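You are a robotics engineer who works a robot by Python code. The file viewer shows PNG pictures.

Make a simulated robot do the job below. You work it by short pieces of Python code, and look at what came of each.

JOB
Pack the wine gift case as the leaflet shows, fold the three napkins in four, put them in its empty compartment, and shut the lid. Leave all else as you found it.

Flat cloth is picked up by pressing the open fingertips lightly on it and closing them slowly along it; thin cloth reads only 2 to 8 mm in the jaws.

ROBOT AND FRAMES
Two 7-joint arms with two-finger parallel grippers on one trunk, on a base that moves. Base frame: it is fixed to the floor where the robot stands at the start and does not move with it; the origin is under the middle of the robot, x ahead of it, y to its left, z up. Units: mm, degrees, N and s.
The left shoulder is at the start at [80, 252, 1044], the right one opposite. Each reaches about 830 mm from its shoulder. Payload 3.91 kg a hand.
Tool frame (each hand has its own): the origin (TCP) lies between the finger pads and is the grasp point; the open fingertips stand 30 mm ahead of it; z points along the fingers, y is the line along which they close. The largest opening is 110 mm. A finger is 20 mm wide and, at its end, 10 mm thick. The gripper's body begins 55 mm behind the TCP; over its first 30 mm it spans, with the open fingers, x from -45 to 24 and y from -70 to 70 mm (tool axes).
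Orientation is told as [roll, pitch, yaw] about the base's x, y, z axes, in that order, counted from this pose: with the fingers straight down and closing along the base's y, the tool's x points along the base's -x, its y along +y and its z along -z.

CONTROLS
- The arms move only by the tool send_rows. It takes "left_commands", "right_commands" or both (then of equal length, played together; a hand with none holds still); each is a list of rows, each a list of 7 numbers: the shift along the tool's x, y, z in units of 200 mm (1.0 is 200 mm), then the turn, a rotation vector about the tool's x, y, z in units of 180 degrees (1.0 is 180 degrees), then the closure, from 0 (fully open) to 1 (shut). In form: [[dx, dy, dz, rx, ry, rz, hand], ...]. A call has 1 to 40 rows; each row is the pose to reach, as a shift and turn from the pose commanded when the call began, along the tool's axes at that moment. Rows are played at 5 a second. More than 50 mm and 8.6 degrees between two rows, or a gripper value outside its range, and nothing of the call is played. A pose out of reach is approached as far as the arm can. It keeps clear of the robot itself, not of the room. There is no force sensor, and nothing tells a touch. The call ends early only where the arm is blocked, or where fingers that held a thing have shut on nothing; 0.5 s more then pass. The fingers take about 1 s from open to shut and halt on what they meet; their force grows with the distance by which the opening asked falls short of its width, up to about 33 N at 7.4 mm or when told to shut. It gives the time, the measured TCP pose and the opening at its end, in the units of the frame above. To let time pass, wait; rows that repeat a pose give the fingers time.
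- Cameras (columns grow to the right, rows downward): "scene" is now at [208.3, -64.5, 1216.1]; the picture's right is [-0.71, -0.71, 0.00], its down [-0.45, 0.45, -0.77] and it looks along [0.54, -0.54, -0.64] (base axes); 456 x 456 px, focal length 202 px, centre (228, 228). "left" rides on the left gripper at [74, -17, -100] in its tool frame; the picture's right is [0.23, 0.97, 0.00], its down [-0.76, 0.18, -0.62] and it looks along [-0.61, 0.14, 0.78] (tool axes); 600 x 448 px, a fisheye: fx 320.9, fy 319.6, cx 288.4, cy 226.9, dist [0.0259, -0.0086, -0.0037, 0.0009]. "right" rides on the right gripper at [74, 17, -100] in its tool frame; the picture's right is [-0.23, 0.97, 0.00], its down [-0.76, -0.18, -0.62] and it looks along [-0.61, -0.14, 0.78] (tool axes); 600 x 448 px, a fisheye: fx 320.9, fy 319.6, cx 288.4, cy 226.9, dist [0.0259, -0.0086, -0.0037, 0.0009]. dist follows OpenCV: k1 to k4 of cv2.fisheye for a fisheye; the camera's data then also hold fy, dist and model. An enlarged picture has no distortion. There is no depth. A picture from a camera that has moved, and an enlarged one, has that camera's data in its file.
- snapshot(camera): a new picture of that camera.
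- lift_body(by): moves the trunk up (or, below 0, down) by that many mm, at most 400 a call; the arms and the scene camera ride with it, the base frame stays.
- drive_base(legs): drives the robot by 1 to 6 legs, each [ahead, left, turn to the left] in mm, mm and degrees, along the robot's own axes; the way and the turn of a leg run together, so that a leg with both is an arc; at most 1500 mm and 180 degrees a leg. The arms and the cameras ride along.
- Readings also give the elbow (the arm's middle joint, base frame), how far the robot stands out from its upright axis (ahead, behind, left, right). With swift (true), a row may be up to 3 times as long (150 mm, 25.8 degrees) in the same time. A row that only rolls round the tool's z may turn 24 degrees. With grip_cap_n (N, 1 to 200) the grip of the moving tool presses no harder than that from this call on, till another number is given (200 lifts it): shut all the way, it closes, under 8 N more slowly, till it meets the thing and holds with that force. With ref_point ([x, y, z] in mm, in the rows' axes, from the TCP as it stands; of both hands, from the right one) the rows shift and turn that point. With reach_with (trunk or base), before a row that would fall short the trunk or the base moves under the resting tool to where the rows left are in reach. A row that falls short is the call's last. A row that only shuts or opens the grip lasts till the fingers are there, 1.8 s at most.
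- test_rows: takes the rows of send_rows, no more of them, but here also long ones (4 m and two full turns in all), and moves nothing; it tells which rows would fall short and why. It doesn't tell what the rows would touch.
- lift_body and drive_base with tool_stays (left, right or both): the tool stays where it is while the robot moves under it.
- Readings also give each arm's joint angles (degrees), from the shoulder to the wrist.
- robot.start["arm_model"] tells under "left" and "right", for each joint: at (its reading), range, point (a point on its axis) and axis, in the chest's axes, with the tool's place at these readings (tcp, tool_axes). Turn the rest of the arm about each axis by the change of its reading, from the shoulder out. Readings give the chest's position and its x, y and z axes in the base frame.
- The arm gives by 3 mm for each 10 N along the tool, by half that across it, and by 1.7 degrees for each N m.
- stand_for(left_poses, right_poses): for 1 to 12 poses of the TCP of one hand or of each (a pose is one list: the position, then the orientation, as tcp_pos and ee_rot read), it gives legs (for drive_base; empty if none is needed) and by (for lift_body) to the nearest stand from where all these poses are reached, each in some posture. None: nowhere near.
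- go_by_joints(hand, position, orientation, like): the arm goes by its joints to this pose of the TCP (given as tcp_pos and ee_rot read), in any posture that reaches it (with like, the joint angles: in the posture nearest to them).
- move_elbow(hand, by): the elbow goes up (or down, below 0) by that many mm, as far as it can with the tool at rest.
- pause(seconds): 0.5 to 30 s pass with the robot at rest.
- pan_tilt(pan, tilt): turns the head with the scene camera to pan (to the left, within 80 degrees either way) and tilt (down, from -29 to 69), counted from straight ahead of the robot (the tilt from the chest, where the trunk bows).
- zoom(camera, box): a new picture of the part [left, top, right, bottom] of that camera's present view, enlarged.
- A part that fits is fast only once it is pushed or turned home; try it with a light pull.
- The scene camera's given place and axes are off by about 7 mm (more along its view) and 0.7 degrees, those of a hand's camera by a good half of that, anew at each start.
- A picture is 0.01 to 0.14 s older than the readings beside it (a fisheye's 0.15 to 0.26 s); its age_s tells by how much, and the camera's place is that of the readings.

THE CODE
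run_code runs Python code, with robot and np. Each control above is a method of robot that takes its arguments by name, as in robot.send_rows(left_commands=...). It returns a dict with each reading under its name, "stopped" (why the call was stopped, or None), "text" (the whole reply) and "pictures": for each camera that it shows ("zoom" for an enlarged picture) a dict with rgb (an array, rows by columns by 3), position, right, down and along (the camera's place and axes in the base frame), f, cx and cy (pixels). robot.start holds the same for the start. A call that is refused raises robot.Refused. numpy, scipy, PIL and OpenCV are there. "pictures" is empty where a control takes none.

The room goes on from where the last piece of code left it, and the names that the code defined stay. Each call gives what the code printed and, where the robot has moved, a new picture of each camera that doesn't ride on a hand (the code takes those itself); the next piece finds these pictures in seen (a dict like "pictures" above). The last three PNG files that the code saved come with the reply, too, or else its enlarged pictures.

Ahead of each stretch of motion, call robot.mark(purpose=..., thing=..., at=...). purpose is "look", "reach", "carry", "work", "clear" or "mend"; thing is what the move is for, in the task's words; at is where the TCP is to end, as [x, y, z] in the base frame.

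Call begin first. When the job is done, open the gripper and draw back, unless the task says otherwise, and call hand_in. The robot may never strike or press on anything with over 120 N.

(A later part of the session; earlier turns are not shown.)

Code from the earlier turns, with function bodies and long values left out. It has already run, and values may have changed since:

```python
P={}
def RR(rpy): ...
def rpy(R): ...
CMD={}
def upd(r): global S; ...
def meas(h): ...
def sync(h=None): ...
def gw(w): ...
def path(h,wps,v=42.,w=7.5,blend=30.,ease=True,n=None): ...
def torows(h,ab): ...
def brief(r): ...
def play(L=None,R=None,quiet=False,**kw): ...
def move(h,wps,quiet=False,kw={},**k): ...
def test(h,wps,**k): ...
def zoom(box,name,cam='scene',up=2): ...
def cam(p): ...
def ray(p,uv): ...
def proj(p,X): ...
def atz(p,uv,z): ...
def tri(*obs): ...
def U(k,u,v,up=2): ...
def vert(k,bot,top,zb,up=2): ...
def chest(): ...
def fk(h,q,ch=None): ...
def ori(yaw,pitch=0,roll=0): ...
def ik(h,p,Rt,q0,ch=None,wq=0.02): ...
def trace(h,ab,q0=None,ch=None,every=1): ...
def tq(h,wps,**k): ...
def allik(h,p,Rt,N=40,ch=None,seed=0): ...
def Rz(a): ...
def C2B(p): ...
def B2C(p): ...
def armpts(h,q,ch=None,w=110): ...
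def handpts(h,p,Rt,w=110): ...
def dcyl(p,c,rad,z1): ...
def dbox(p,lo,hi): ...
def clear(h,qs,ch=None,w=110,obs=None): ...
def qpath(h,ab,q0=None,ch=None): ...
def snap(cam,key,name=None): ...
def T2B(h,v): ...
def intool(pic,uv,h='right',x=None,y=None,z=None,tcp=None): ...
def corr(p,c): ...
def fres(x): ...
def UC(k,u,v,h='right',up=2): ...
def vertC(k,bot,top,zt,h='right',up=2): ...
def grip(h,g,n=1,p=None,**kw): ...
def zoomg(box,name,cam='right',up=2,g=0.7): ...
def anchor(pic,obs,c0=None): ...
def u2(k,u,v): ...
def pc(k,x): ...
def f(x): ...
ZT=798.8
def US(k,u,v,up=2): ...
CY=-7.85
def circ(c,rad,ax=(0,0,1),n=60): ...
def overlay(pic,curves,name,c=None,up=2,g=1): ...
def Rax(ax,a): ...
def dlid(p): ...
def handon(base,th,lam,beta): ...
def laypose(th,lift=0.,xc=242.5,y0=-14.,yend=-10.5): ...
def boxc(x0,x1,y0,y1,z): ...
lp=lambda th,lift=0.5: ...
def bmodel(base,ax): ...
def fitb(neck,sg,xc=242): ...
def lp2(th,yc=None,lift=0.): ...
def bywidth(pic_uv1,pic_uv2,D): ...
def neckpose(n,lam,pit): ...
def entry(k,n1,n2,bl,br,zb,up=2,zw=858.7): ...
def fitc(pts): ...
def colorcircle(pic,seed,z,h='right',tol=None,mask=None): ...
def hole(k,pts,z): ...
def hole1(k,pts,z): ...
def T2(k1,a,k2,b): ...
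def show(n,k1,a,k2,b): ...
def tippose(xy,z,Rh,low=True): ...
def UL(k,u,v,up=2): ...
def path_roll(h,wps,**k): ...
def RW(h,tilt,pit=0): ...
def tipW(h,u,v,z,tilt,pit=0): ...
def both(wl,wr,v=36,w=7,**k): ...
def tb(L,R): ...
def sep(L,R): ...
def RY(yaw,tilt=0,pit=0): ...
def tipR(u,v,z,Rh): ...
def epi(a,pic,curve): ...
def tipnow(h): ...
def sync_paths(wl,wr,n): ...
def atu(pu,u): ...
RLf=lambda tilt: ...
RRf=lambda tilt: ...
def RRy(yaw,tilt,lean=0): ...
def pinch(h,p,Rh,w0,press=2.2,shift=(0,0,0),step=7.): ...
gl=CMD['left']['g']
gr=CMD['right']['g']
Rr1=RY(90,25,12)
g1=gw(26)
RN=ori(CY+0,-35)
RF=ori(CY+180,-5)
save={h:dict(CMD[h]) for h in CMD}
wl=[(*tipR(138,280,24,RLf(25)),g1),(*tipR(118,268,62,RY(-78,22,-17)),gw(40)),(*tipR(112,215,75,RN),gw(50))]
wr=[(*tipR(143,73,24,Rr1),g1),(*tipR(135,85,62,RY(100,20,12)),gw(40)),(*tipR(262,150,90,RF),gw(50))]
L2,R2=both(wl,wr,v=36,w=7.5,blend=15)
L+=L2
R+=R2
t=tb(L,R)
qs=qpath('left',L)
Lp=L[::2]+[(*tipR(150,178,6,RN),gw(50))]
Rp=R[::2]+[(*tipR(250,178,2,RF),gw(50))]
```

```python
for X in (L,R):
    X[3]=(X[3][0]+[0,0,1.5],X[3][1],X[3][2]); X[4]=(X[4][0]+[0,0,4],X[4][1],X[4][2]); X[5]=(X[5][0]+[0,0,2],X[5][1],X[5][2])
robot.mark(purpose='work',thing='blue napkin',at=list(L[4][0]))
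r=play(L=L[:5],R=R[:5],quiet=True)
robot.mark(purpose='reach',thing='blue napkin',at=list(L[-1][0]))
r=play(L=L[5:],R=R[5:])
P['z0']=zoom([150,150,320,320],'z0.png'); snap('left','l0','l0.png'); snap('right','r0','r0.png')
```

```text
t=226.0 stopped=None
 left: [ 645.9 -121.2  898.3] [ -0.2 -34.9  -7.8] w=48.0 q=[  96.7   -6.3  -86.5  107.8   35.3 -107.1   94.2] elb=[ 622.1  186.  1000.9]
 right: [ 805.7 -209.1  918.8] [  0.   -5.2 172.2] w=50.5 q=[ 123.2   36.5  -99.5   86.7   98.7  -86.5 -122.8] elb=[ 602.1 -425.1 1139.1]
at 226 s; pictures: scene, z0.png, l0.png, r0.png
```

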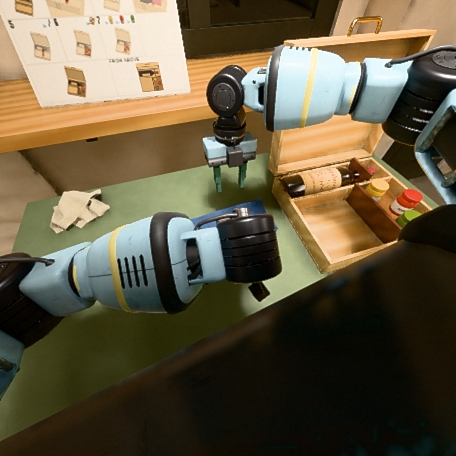

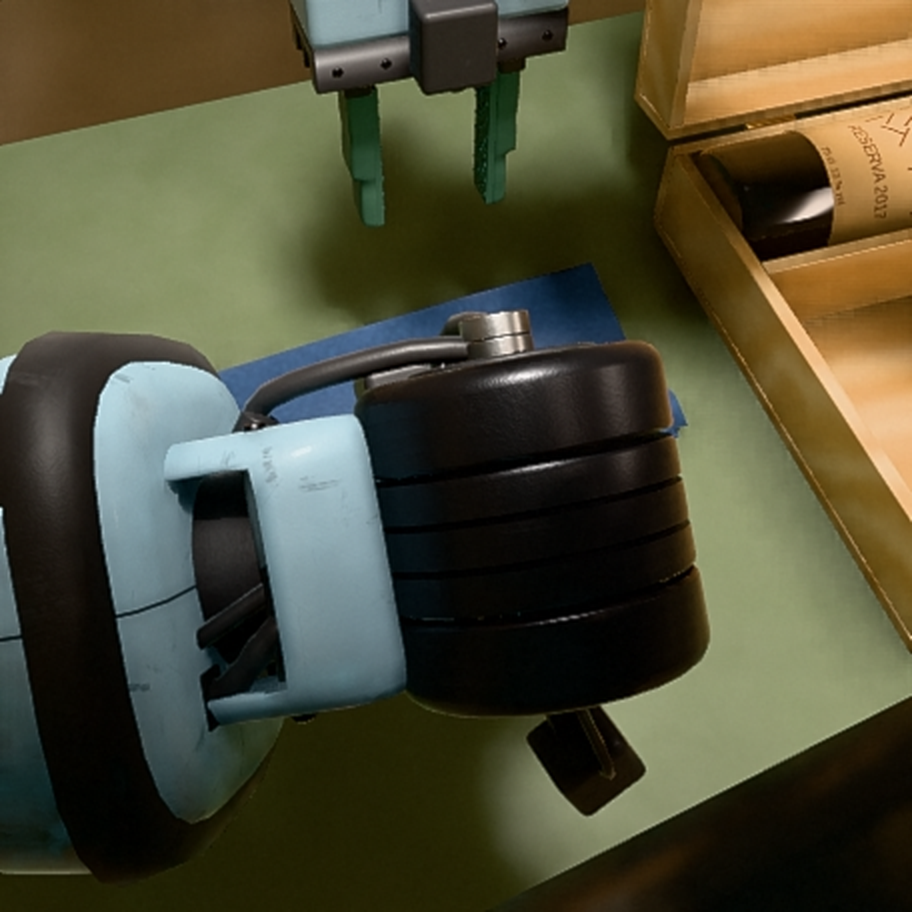

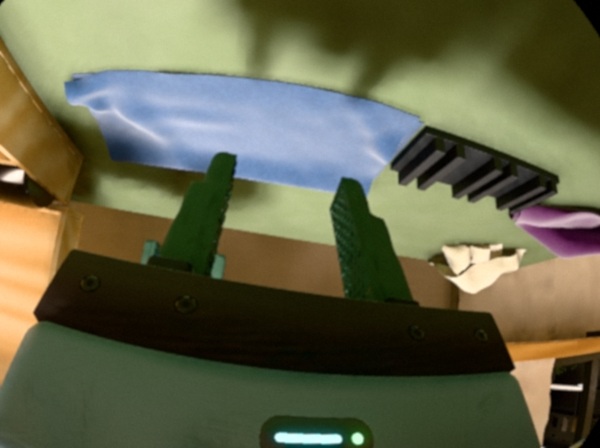

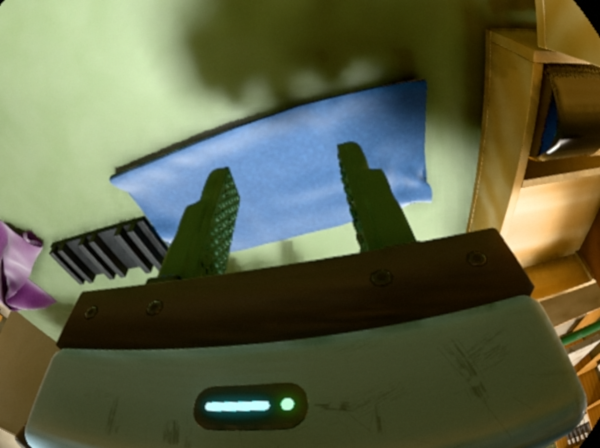

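```python
P['zl']=zoomg([50,20,270,240],'zl.png','left',g=0.9); P['zl2']=zoomg([230,40,450,260],'zl2.png','left',g=0.9); P['zr']=zoomg([100,30,440,290],'zr.png','right',g=0.9)
```

```text
at 226 s; pictures: zl.png, zl2.png, zr.png
```

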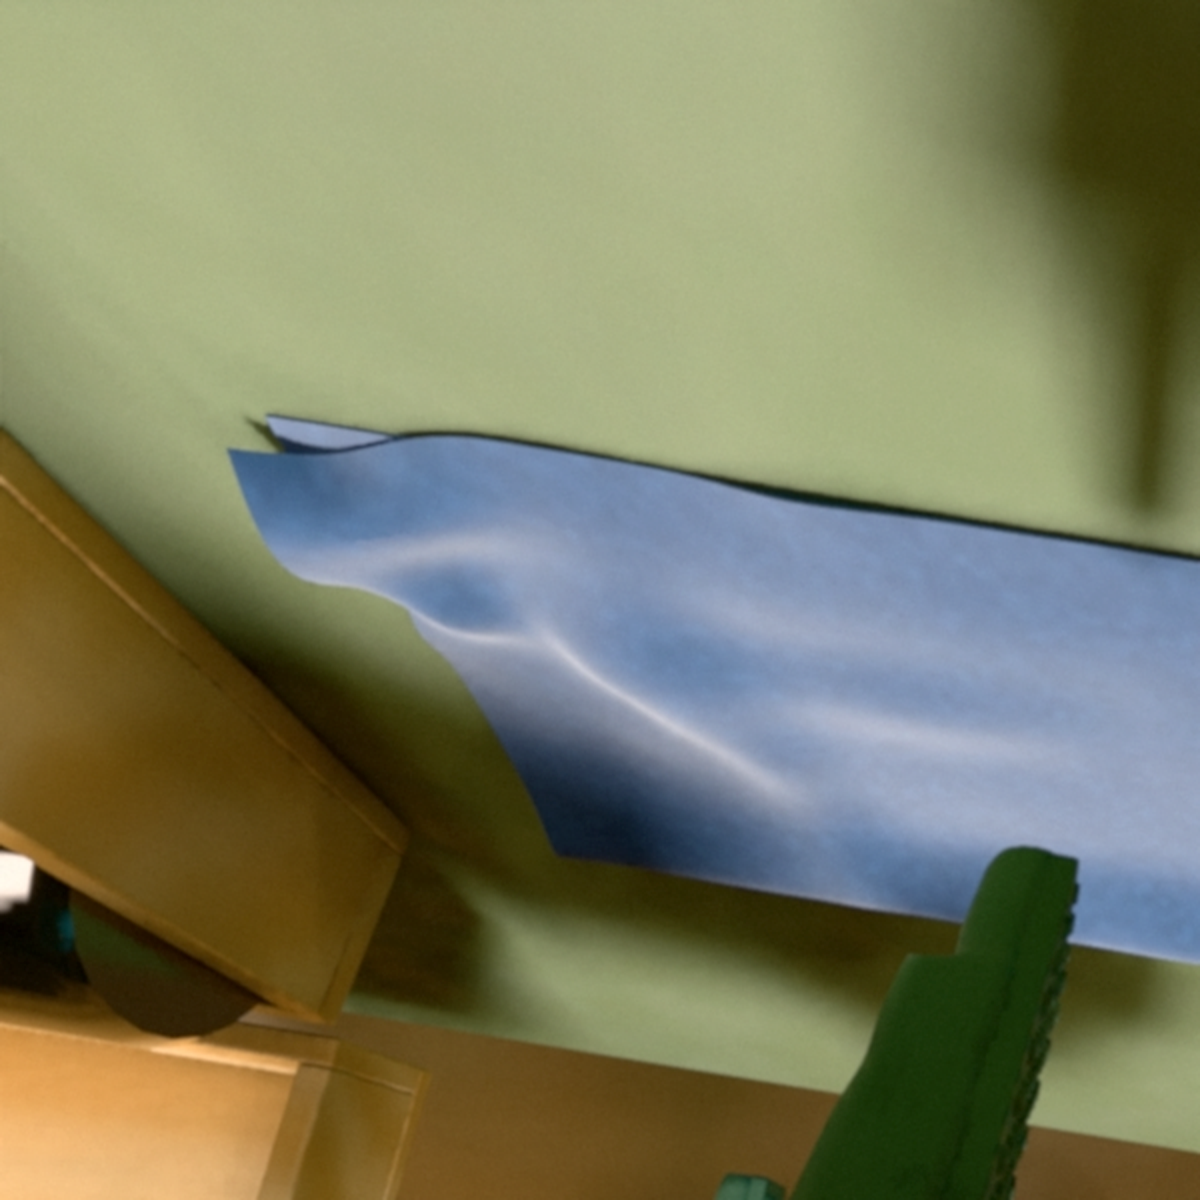

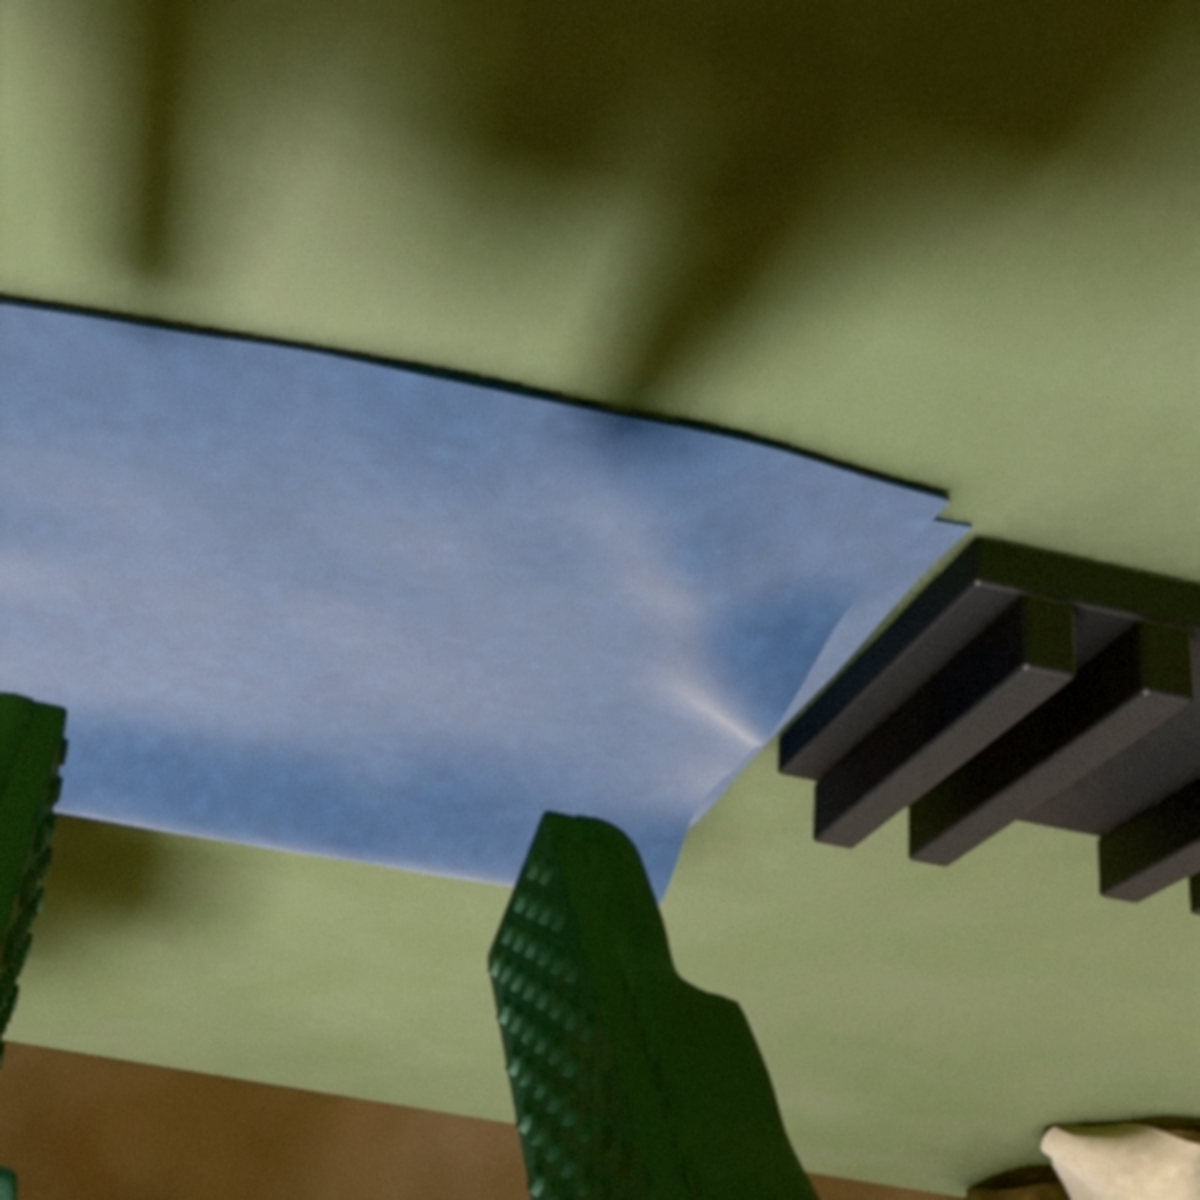

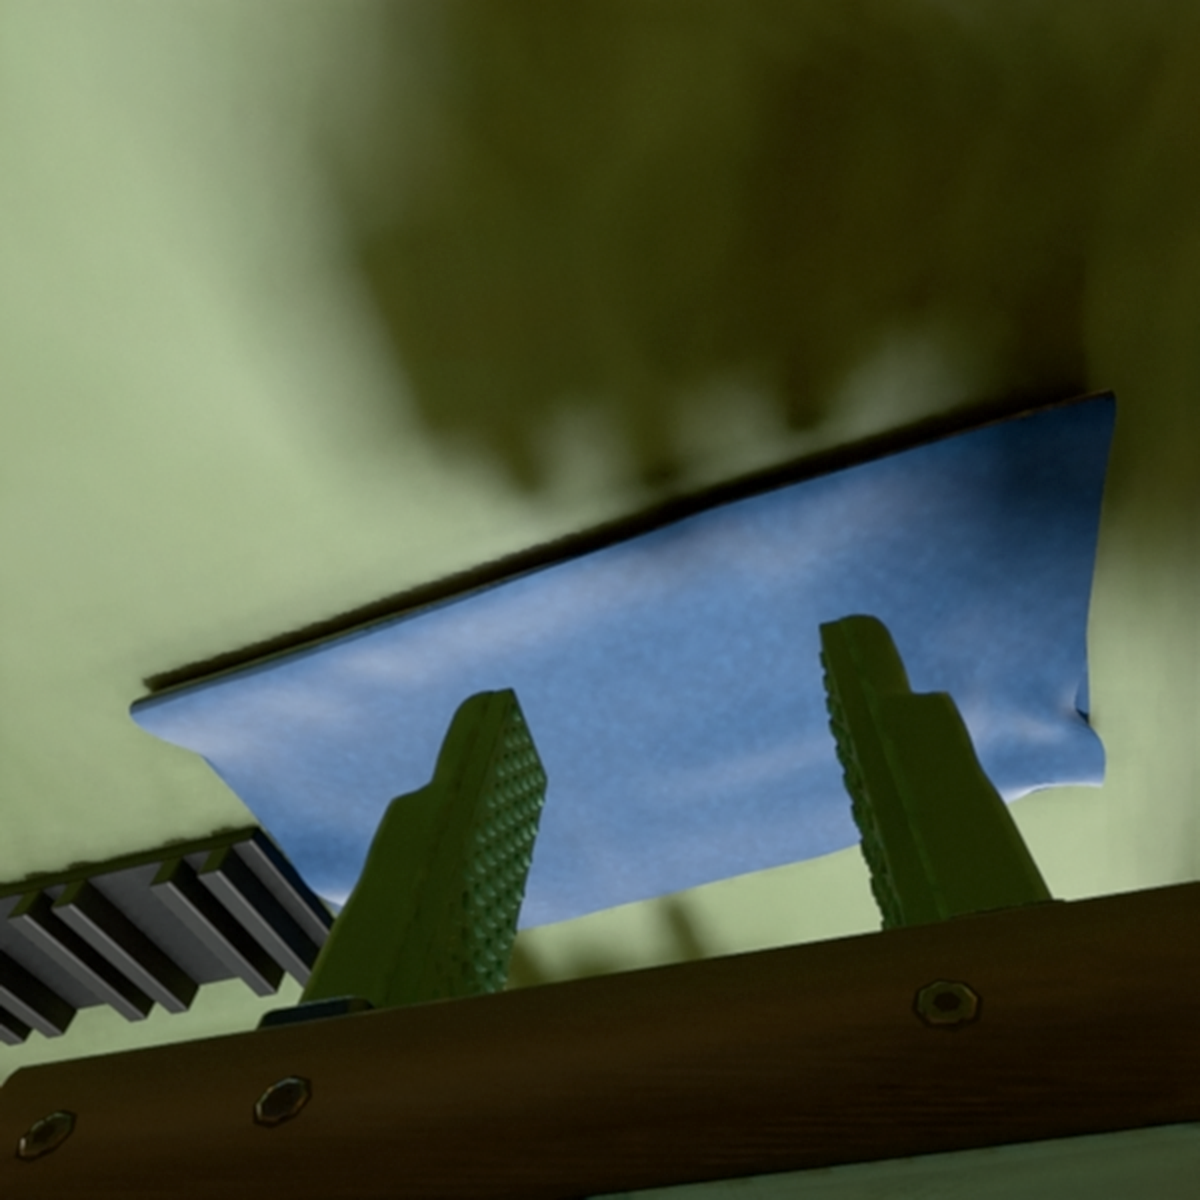

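```python
f=lambda X:B2C(X).round(1)
print('nearR top',f(tri(UL('zl',230,450),UC('zr',1102,785))[0]),tri(UL('zl',230,450),UC('zr',1102,785))[1])
print('nearR low',f(atz(*UL('zl',267,414),ZT+3)))
print('foldR',f(tri(UL('zl',557,855),UC('zr',1114,394),US('z0',590,264))[0]))
print('nearL top',f(atz(*UL('zl2',948,494),ZT+4)),'low',f(atz(*UL('zl2',970,524),ZT+1.5)))
print('foldL',f(atz(*UC('zr',131,710),ZT+11)))
for uv in [(0,300),(300,348),(600,408)]: print('near',f(atz(*UL('zl2',*uv),ZT+3.5)))
for uv in [(450,435),(700,478),(950,520)]: print('near',f(atz(*UL('zl',*uv),ZT+3.5)))
for uv in [(400,618),(550,563),(700,512),(900,452)]: print('fold',f(atz(*UC('zr',*uv),ZT+8)))
for uv in [(520,930),(680,888)]: print('near from right',f(atz(*UC('zr',*uv),ZT+3.5)))
```

```text
nearR top [149.8  40.7   4.8] [2.5 2.5]
nearR low [140.6  53.6   3. ]
foldR [267.4  50.3  10.2]
nearL top [119.  294.3   4. ] low [126.  302.3   1.5]
foldL [244.7 306.3  11. ]
near [126.2 170.2   3.5]
near [122.  207.7   3.5]
near [119.6 246.4   3.5]
near [135.1  82.6   3.5]
near [131.5 120.3   3.5]
near [127.5 158.6   3.5]
fold [252.2 224.4   8. ]
fold [257.6 182.    8. ]
fold [261.7 143.1   8. ]
fold [264.8  95.5   8. ]
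near from right [126.  237.4   3.5]
near from right [133.3 176.6   3.5]
at 226 s; pictures: none, as the robot has not moved
```

```python
RN=ori(CY+4,-22); RF=ori(CY+184,-8)
pN=tippose(C2B([149,173.5,0])[:2],800.0,RN); pF=tippose(C2B([240,178,0])[:2],801.5,RF)
g0=gw(42)
L,R=both([(pN+[0,0,28],RN,g0),(pN,RN,g0)],[(pF+[0,0,28],RF,g0),(pF,RF,g0)],v=26,w=6,blend=15)
t=tb(L,R); print(len(L),t)
if 'every row' in t:
    robot.mark(purpose='reach',thing='blue napkin',at=list(pN))
    r=play(L=L,R=R)
    for h in CMD: print(h,(meas(h)[0]-CMD[h]['p']).round(1))
    snap('left','l0','l0.png'); snap('right','r0','r0.png')
```

```text
6 every row is in reach
t=227.7 stopped=None
 left: [ 682.8 -169.   832.9] [  0. -22.  -4.] w=42.1 q=[ 92.3 -14.  -84.9  82.1  41.1 -96.4  86.5] elb=[602.1 143.1 984. ]
 right: [ 789.4 -177.4  834.1] [  0.   -7.7 176.1] w=41.2 q=[ 115.2   31.8 -102.2   85.1   95.2  -80.2 -123.7] elb=[ 614.9 -401.9 1097.1]
left [ 0.1 -0.3  1.3]
right [0.6 0.3 1.5]
at 228 s; pictures: scene, l0.png, r0.png
```

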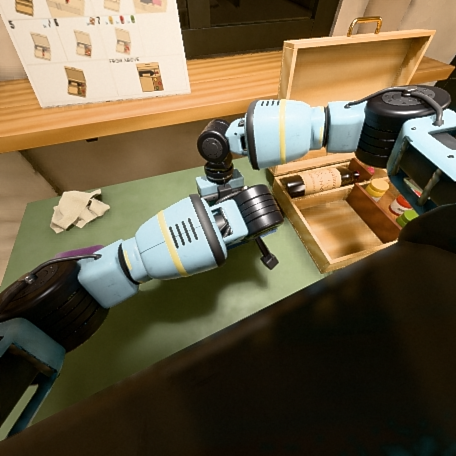

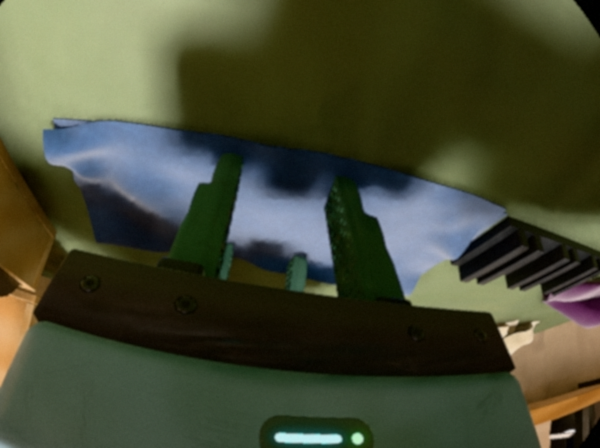

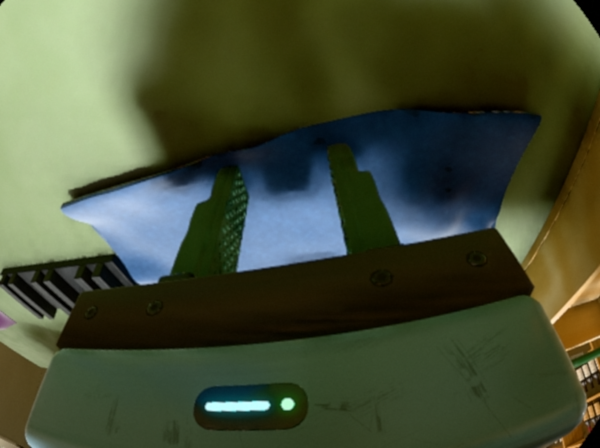

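```python
robot.mark(purpose='work',thing='blue napkin',at=list(pN))
L=pinch('left',pN,RN,42,press=1.0,step=6); R=pinch('right',pF,RF,42,press=1.0,step=6)
r=play(L=L,R=R)
P['zl']=zoomg([170,60,410,300],'zl.png','left',g=0.6,up=1); P['zr']=zoomg([160,60,400,300],'zr.png','right',g=0.6,up=1)
```

```text
t=234.9 stopped=None
 left: [ 682.4 -169.3  832.7] [ -0.3 -22.2  -3.6] w=2.2 q=[ 92.1 -13.9 -84.9  82.3  40.8 -96.3  86.8] elb=[601.9 143.9 982.9]
 right: [ 788.9 -177.   833.8] [  0.2  -7.7 176.2] w=3.8 q=[ 115.1   31.7 -102.2   85.1   95.   -80.4 -123.6] elb=[ 615.  -400.9 1096.9]
at 235 s; pictures: scene, zl.png, zr.png
```

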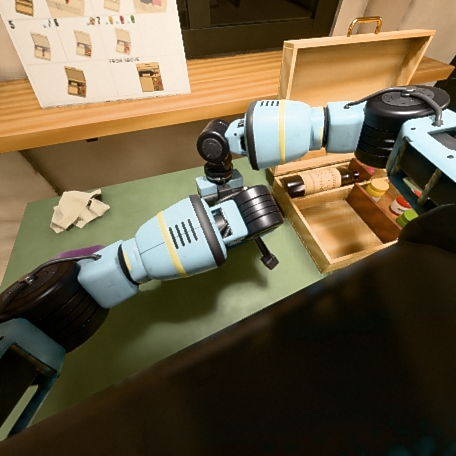

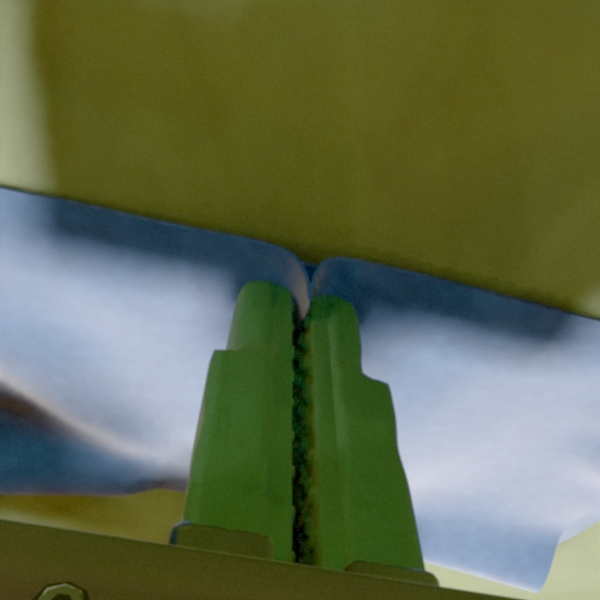

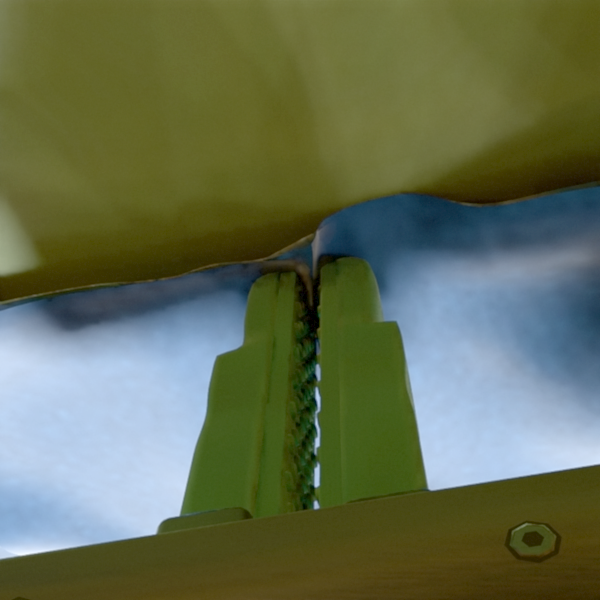

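```python
P['zl0']=zoomg([262,140,332,210],'zl0.png','left',g=0.45,up=1)
L,R=both([(pN+[0,0,32],RN,1.0)],[(pF+[0,0,31],RF,1.0)],v=20,w=6)
robot.mark(purpose='work',thing='blue napkin',at=list(pN+[0,0,32]))
r=play(L=L,R=R)
P['zl']=zoomg([170,60,410,300],'zl.png','left',g=0.6,up=2); P['zr']=zoomg([160,60,400,300],'zr.png','right',g=0.6,up=1)
```

```text
t=236.2 stopped=None
 left: [ 682.8 -168.6  863.7] [ -0.3 -22.2  -3.6] w=2.2 q=[ 94.1 -14.2 -82.1  84.   42.5 -99.6  86.5] elb=[606.  142.1 996. ]
 right: [ 789.2 -178.2  863.6] [  0.   -7.8 176.1] w=2.1 q=[ 118.    32.5 -101.7   86.5   97.3  -82.5 -123.3] elb=[ 614.1 -404.8 1114.1]
at 236 s; pictures: scene, zl0.png, zl.png, zr.png
```

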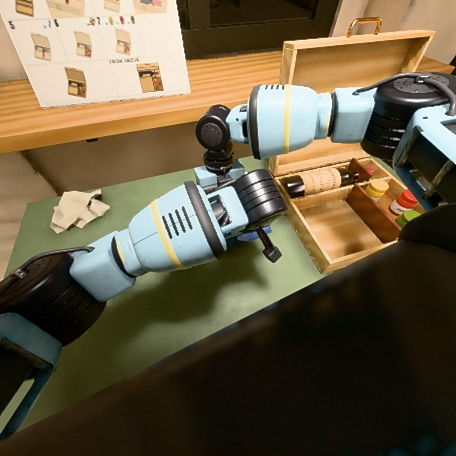

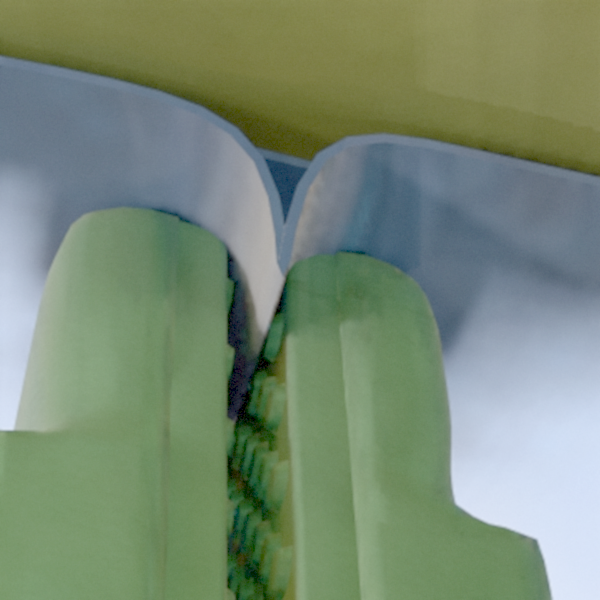

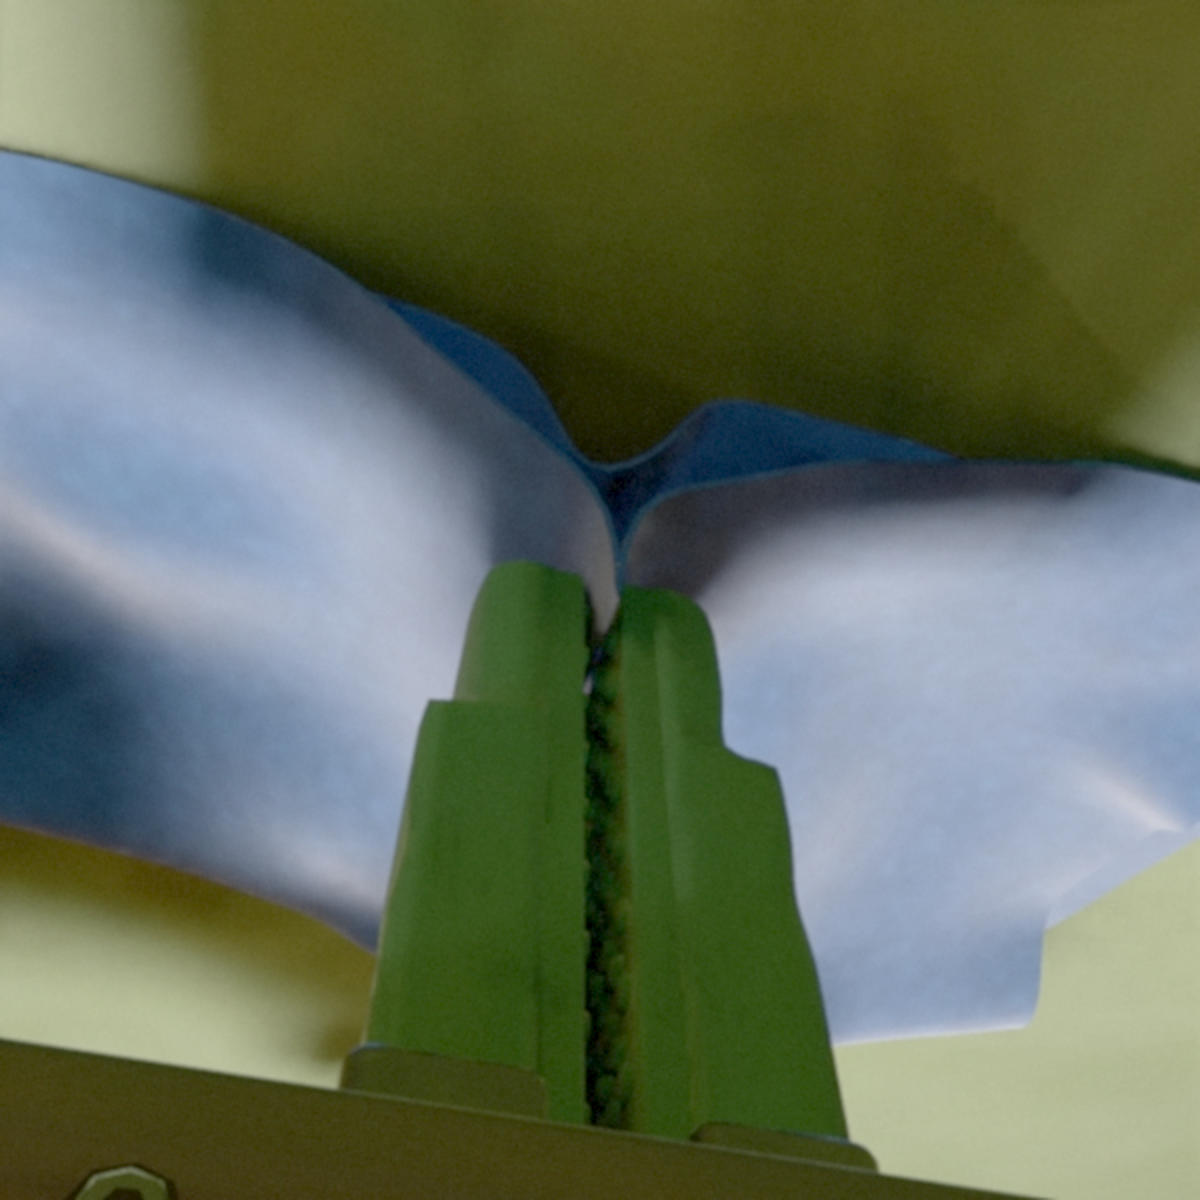

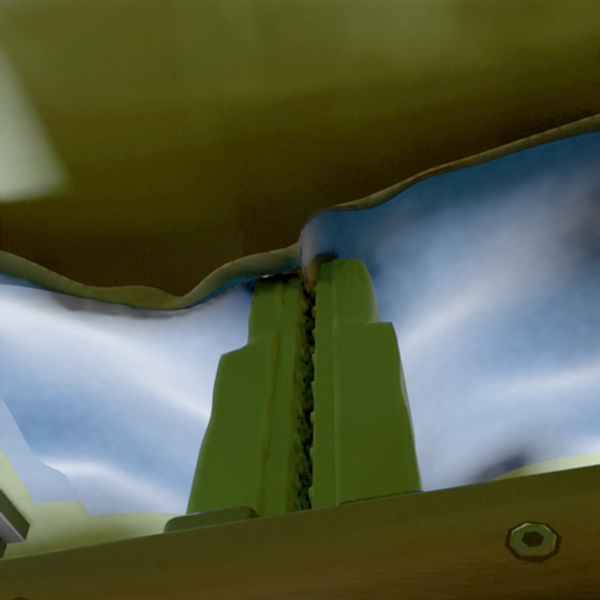

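```python
for nm,pts in [('low',[(385,295),(450,318),(520,365),(560,430),(600,468),(650,452),(700,405),(740,400),(850,425),(950,455)]),('top',[(0,150),(200,203),(385,300),(500,400),(600,490),(620,560),(680,492),(850,462),(1100,462)])]:
    for uv in pts:
        o,d=ray(*UL('zl',*uv)); oc=B2C(o); dc=B2C(o+d)-oc
        print(nm,uv,[(oc+dc*(u-oc[0])/dc[0]).round(0) for u in (126,132)],'table',(oc+dc*(1.5-oc[2])/dc[2]).round(0))
print(B2C(o))
snap('left','l0','l0.png'); snap('right','r0','r0.png')
```

```text
low (385, 295) [array([126., 145.,  18.]), array([132., 145.,  11.])] table [140. 145.   2.]
low (450, 318) [array([126., 152.,  19.]), array([132., 152.,  12.])] table [141. 152.   2.]
low (520, 365) [array([126., 159.,  22.]), array([132., 160.,  16.])] table [144. 161.   2.]
low (560, 430) [array([126., 164.,  29.]), array([132., 165.,  23.])] table [152. 168.   2.]
low (600, 468) [array([126., 168.,  33.]), array([132., 170.,  27.])] table [157. 175.   2.]
low (650, 452) [array([126., 173.,  29.]), array([132., 175.,  23.])] table [152. 180.   1.]
low (700, 405) [array([126., 178.,  21.]), array([132., 180.,  14.])] table [143. 183.   2.]
low (740, 400) [array([126., 182.,  18.]), array([132., 184.,  11.])] table [140. 187.   2.]
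low (850, 425) [array([126., 194.,  17.]), array([132., 197.,  10.])] table [139. 200.   2.]
low (950, 455) [array([126., 206.,  17.]), array([132., 209.,  10.])] table [139. 214.   2.]
top (0, 150) [array([126., 109.,  14.]), array([132., 106.,   7.])] table [136. 104.   2.]
top (200, 203) [array([126., 127.,  13.]), array([132., 125.,   6.])] table [135. 124.   2.]
top (385, 300) [array([126., 146.,  19.]), array([132., 145.,  12.])] table [141. 145.   2.]
top (500, 400) [array([126., 158.,  28.]), array([132., 159.,  21.])] table [150. 160.   2.]
top (600, 490) [array([126., 169.,  35.]), array([132., 170.,  30.])] table [160. 176.   2.]
top (620, 560) [array([126., 171.,  43.]), array([132., 173.,  38.])] table [172. 182.   2.]
top (680, 492) [array([126., 176.,  33.]), array([132., 178.,  27.])] table [157. 185.   2.]
top (850, 462) [array([126., 194.,  23.]), array([132., 197.,  16.])] table [145. 203.   1.]
top (1100, 462) [array([126., 224.,  12.]), array([132., 229.,   4.])] table [134. 230.   2.]
[ 31.3 149.4 129.3]
at 236 s; pictures: l0.png, r0.png
```

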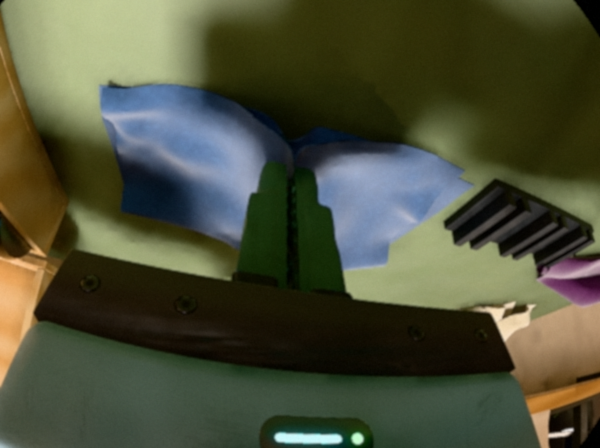

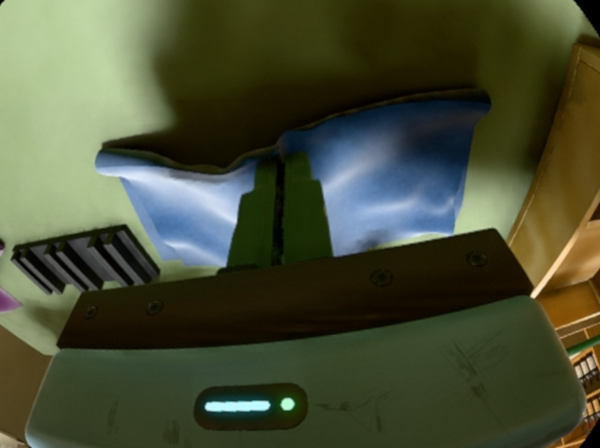

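```python
L,R=both([(pN+[0,0,54],RN,1.0)],[(pF+[0,0,56],RF,1.0)],v=16,w=6)
robot.mark(purpose='work',thing='blue napkin',at=list(pN+[0,0,54]))
r=play(L=L,R=R)
P['zl']=zoomg([170,60,410,300],'zl.png','left',g=0.6,up=2); snap('left','l0','l0.png'); snap('right','r0','r0.png')
```

```text
t=237.3 stopped=None
 left: [ 682.8 -168.8  885.6] [ -0.3 -22.1  -3.6] w=2.2 q=[  96.4  -14.5  -80.7   84.9   44.6 -101.5   86.8] elb=[ 611.   140.9 1009. ]
 right: [ 788.7 -177.8  888.8] [  0.1  -7.8 176.1] w=2.1 q=[ 120.    33.  -100.3   87.4   98.6  -85.1 -122.8] elb=[ 612.8 -408.1 1124.9]
at 237 s; pictures: scene, zl.png, l0.png, r0.png
```

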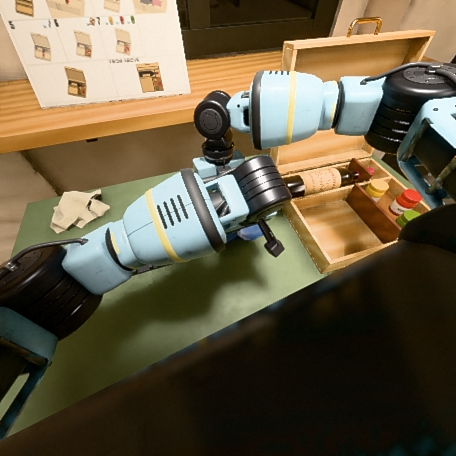

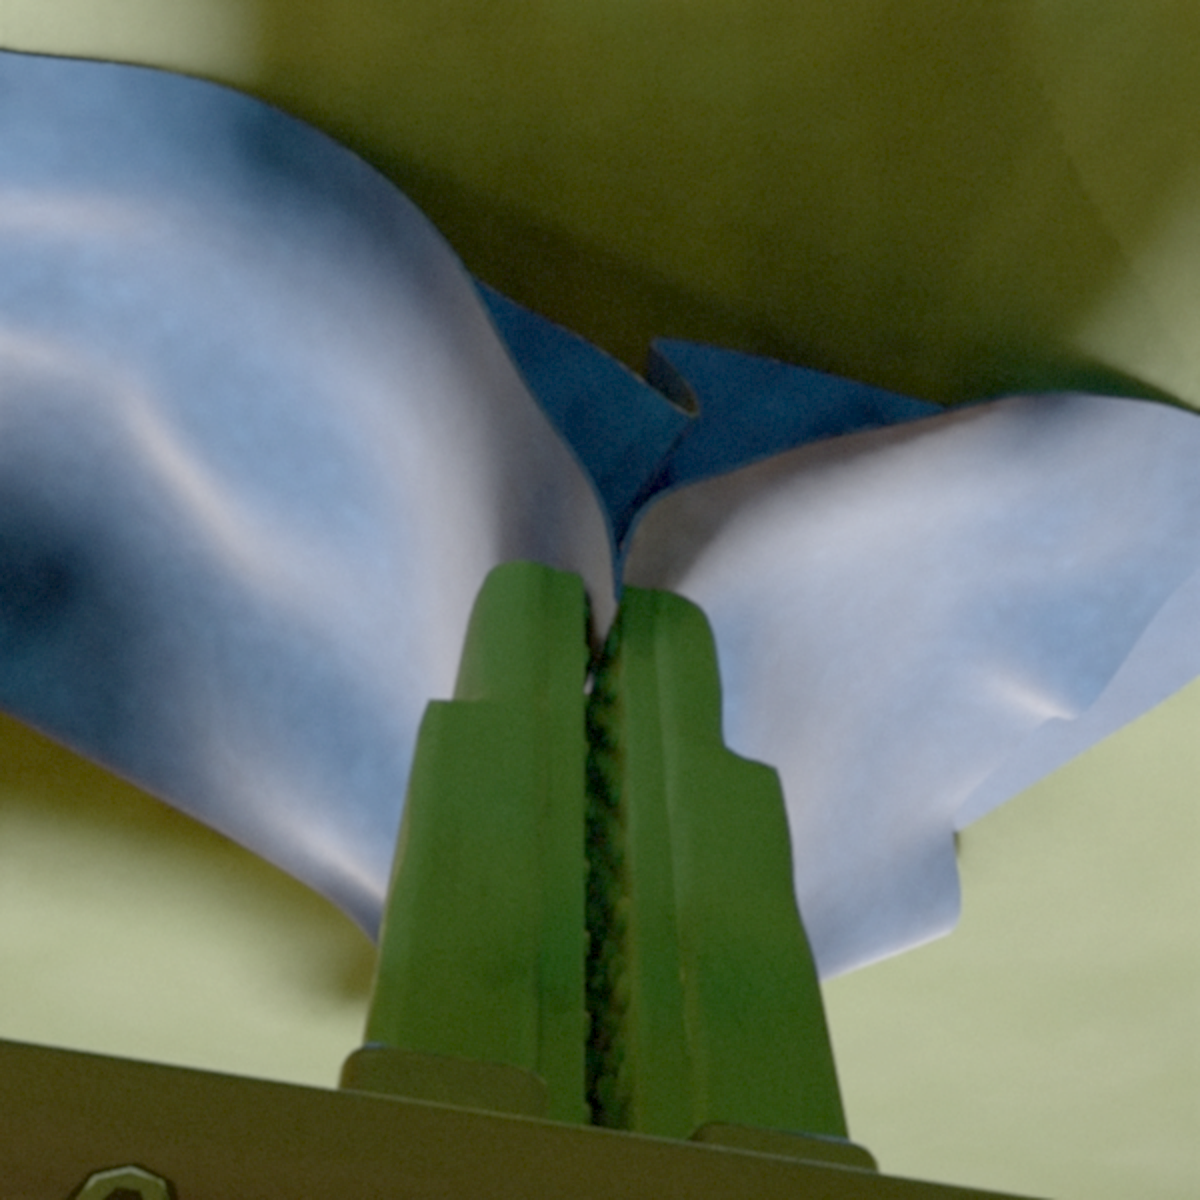

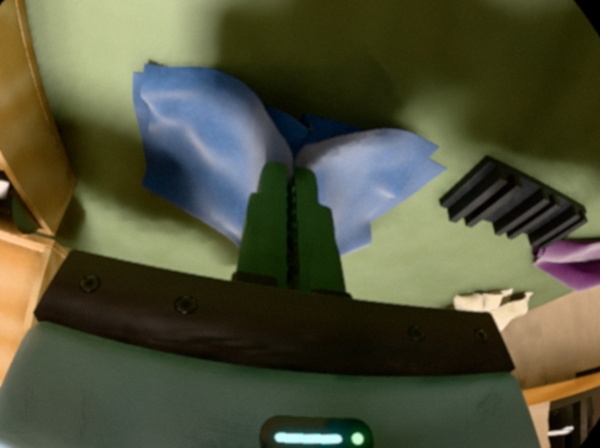

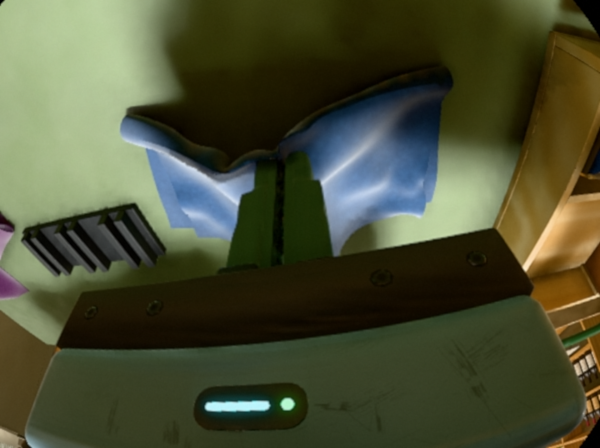

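```python
for nm,pts in [('low',[(478,282),(560,328),(640,378),(697,410),(655,341),(750,356),(850,378),(945,405)]),('top',[(0,50),(200,78),(400,195),(478,282),(600,490),(620,560),(680,492),(945,405),(1060,392),(1200,412)])]:
    for uv in pts:
        o,d=ray(*UL('zl',*uv)); oc=B2C(o); dc=B2C(o+d)-oc
        print(nm,uv,[(oc+dc*(u-oc[0])/dc[0]).round(0) for u in (130,145)],'table',(oc+dc*(1.5-oc[2])/dc[2]).round(0))
for nm,uv in [('lowR',(148,63)),('topR',(134,73)),('topL',(439,148)),('lowL',(446,169))]:
    print(nm,B2C(atz(*UL('l0',*uv,up=1),ZT+3)).round())
for nm,uv in [('foldR',(450,72)),('foldL',(124,120))]:
    print(nm,B2C(atz(*UC('r0',*uv,up=1),ZT+8)).round())
```

```text
low (478, 282) [array([130., 154.,  29.]), array([145., 155.,  11.])] table [153. 156.   2.]
low (560, 328) [array([130., 164.,  32.]), array([145., 166.,  14.])] table [156. 167.   2.]
low (640, 378) [array([130., 173.,  36.]), array([145., 176.,  19.])] table [160. 180.   2.]
low (697, 410) [array([130., 179.,  39.]), array([145., 184.,  21.])] table [163. 189.   2.]
low (655, 341) [array([130., 174.,  30.]), array([145., 178.,  12.])] table [153. 180.   2.]
low (750, 356) [array([130., 185.,  28.]), array([145., 190.,   9.])] table [151. 192.   2.]
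low (850, 378) [array([130., 196.,  27.]), array([145., 203.,   8.])] table [150. 206.   2.]
low (945, 405) [array([130., 208.,  27.]), array([145., 217.,   8.])] table [150. 220.   2.]
top (0, 50) [array([130., 103.,  16.]), array([145.,  96.,  -4.])] table [141.  98.   2.]
top (200, 78) [array([130., 122.,  11.]), array([145., 118., -10.])] table [137. 120.   2.]
top (400, 195) [array([130., 145.,  20.]), array([145., 144.,  -0.])] table [144. 144.   2.]
top (478, 282) [array([130., 154.,  29.]), array([145., 155.,  11.])] table [153. 156.   2.]
top (600, 490) [array([130., 170.,  53.]), array([145., 173.,  38.])] table [182. 180.   2.]
top (620, 560) [array([130., 173.,  61.]), array([145., 176.,  48.])] table [196. 188.   2.]
top (680, 492) [array([130., 178.,  51.]), array([145., 182.,  35.])] table [178. 192.   2.]
top (945, 405) [array([130., 208.,  27.]), array([145., 217.,   8.])] table [150. 220.   2.]
top (1060, 392) [array([130., 223.,  19.]), array([145., 234.,  -2.])] table [143. 233.   2.]
top (1200, 412) [array([130., 243.,  14.]), array([145., 257.,  -6.])] table [139. 251.   2.]
lowR [140.  86.   3.]
topR [149.  76.   3.]
topL [142. 270.   3.]
lowL [157. 288.   3.]
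foldR [265.  74.   8.]
foldL [265. 277.   8.]
at 237 s; pictures: none, as the robot has not moved
```

```python
pA=tippose(C2B([152,176,0])[:2],ZT+42,RN); pB=tippose(C2B([163,181,0])[:2],ZT+26,RN)
L=[(pA,RN,1.0),(pA+[1,1,-1],RN,gw(22)),(pA+[3,2,-3],RN,gw(44))]+[((pA+pB)/2,RN,gw(48)),(pB,RN,gw(48))]
robot.mark(purpose='mend',thing='blue napkin',at=list(pB))
r=play(L=L)
P['zl']=zoomg([170,60,410,300],'zl.png','left',g=0.6,up=2); snap('left','l0','l0.png'); snap('right','r0','r0.png')
```

```text
t=238.8 stopped=None
 left: [ 698.  -163.1  856.3] [ -0.1 -21.8  -3.7] w=48.2 q=[ 94.4 -13.2 -82.2  82.   43.  -97.6  84.5] elb=[609.  147.8 997.1]
 right: [ 788.7 -177.8  888.7] [  0.1  -7.8 176.1] w=2.1 q=[ 120.    33.  -100.3   87.4   98.6  -85.1 -122.8] elb=[ 612.8 -408.1 1124.9]
at 239 s; pictures: scene, zl.png, l0.png, r0.png
```

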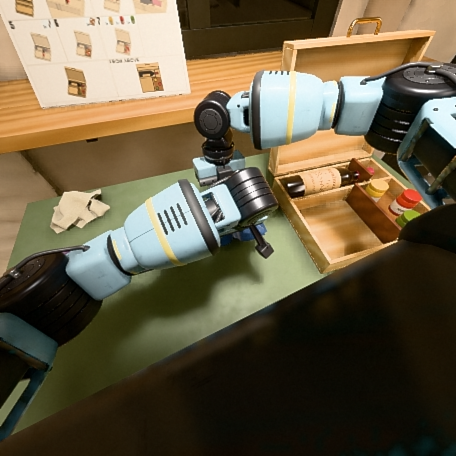

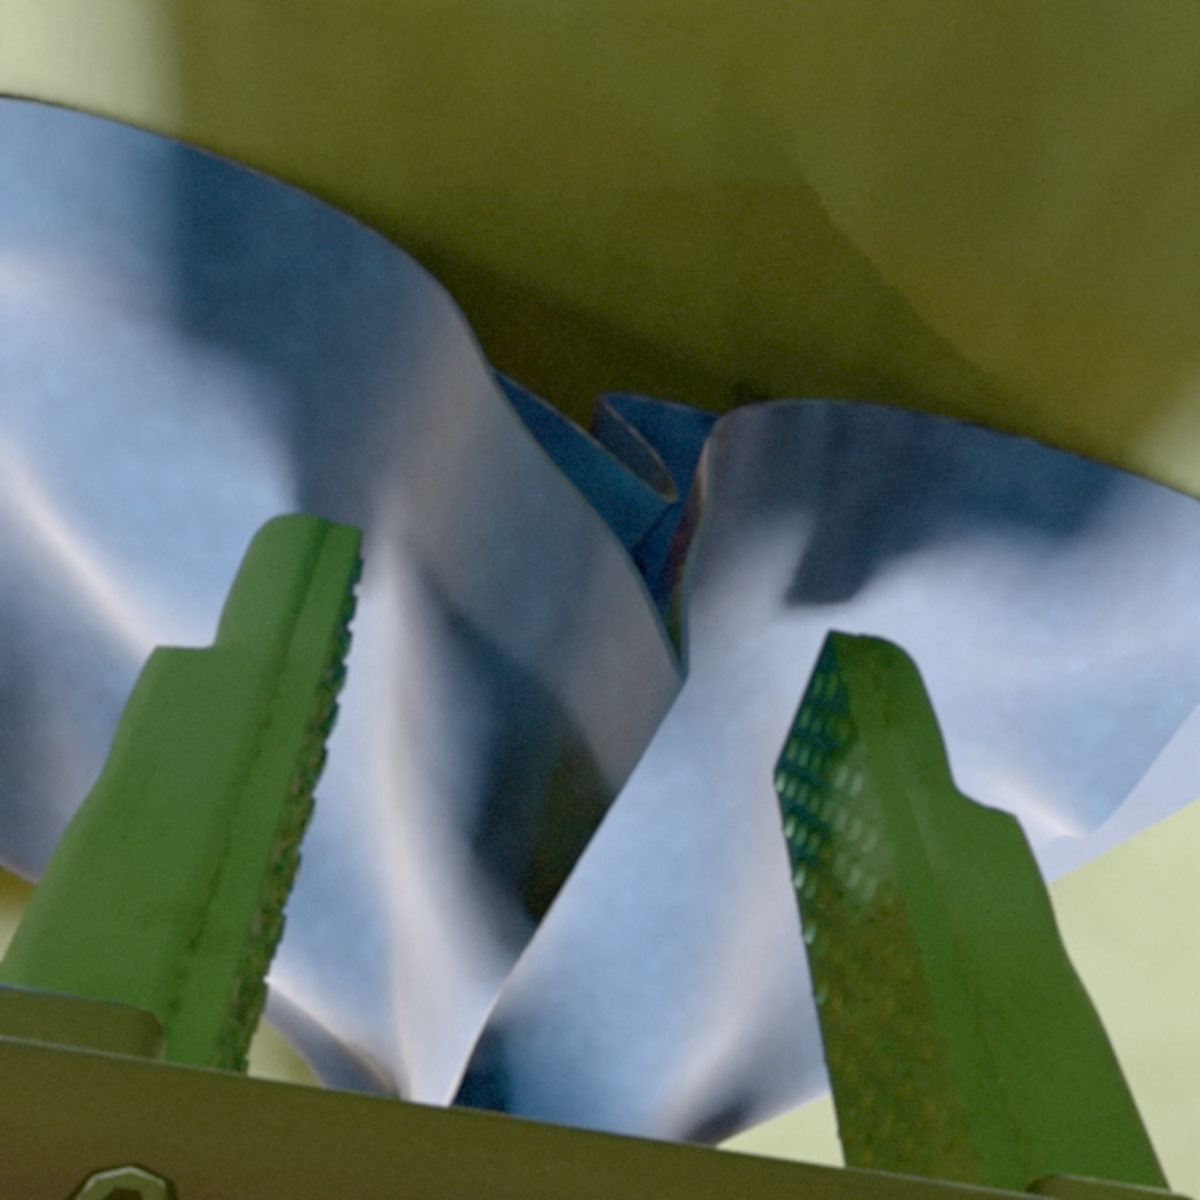

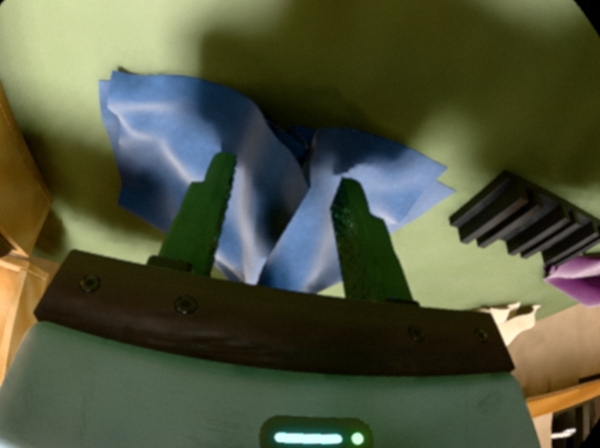

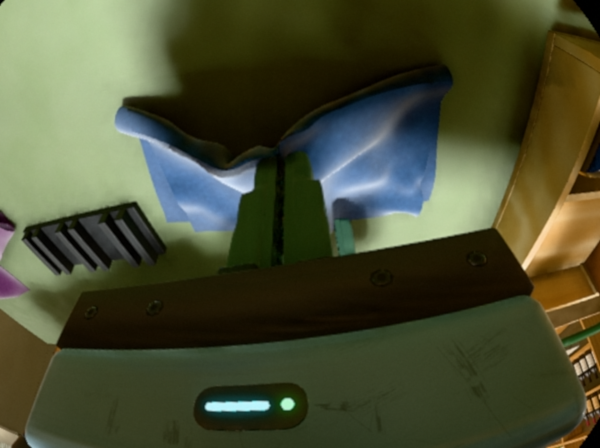

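```python
pC=tippose(C2B([166,182,0])[:2],ZT+4.0,RN)
L=path('left',[(pC,RN,gw(44))],v=14,n=3)+[(pC+[0,0,.35*(i%2)],RN,gw(w)) for i,w in enumerate([34,24,14,0,0])]
robot.mark(purpose='mend',thing='blue napkin',at=list(pC))
r=play(L=L)
P['zl0']=zoomg([230,110,370,250],'zl0.png','left',g=0.5,up=1)
pD=tippose(C2B([162,179,0])[:2],ZT+36,RN)
robot.mark(purpose='work',thing='blue napkin',at=list(pD))
r=move('left',[(pD,RN,1.0)],v=20)
P['zl']=zoomg([170,60,410,300],'zl.png','left',g=0.6,up=2); snap('left','l0','l0.png')
```

```text
t=246.3 stopped=None
 left: [ 700.8 -162.8  834.4] [ -0.1 -21.8  -3.7] w=3.5 q=[ 92.5 -13.1 -83.6  80.2  41.3 -95.2  84.1] elb=[603.9 148.  986.1]
 right: [ 788.7 -177.8  888.6] [  0.1  -7.8 176.1] w=2.1 q=[ 120.    33.  -100.3   87.4   98.6  -85.1 -122.8] elb=[ 612.8 -408.1 1124.9]
t=247.4 stopped=None
 left: [ 697.1 -165.5  866.5] [ -0.1 -21.8  -3.7] w=3.5 q=[ 95.4 -13.8 -81.7  82.   43.8 -98.4  84.8] elb=[ 610.   144.9 1003. ]
 right: [ 788.7 -177.9  888.6] [  0.1  -7.8 176.1] w=2.1 q=[ 119.9   33.  -100.3   87.3   98.6  -85.  -122.8] elb=[ 612.8 -408.1 1124.9]
at 247 s; pictures: scene, zl0.png, zl.png, l0.png
```

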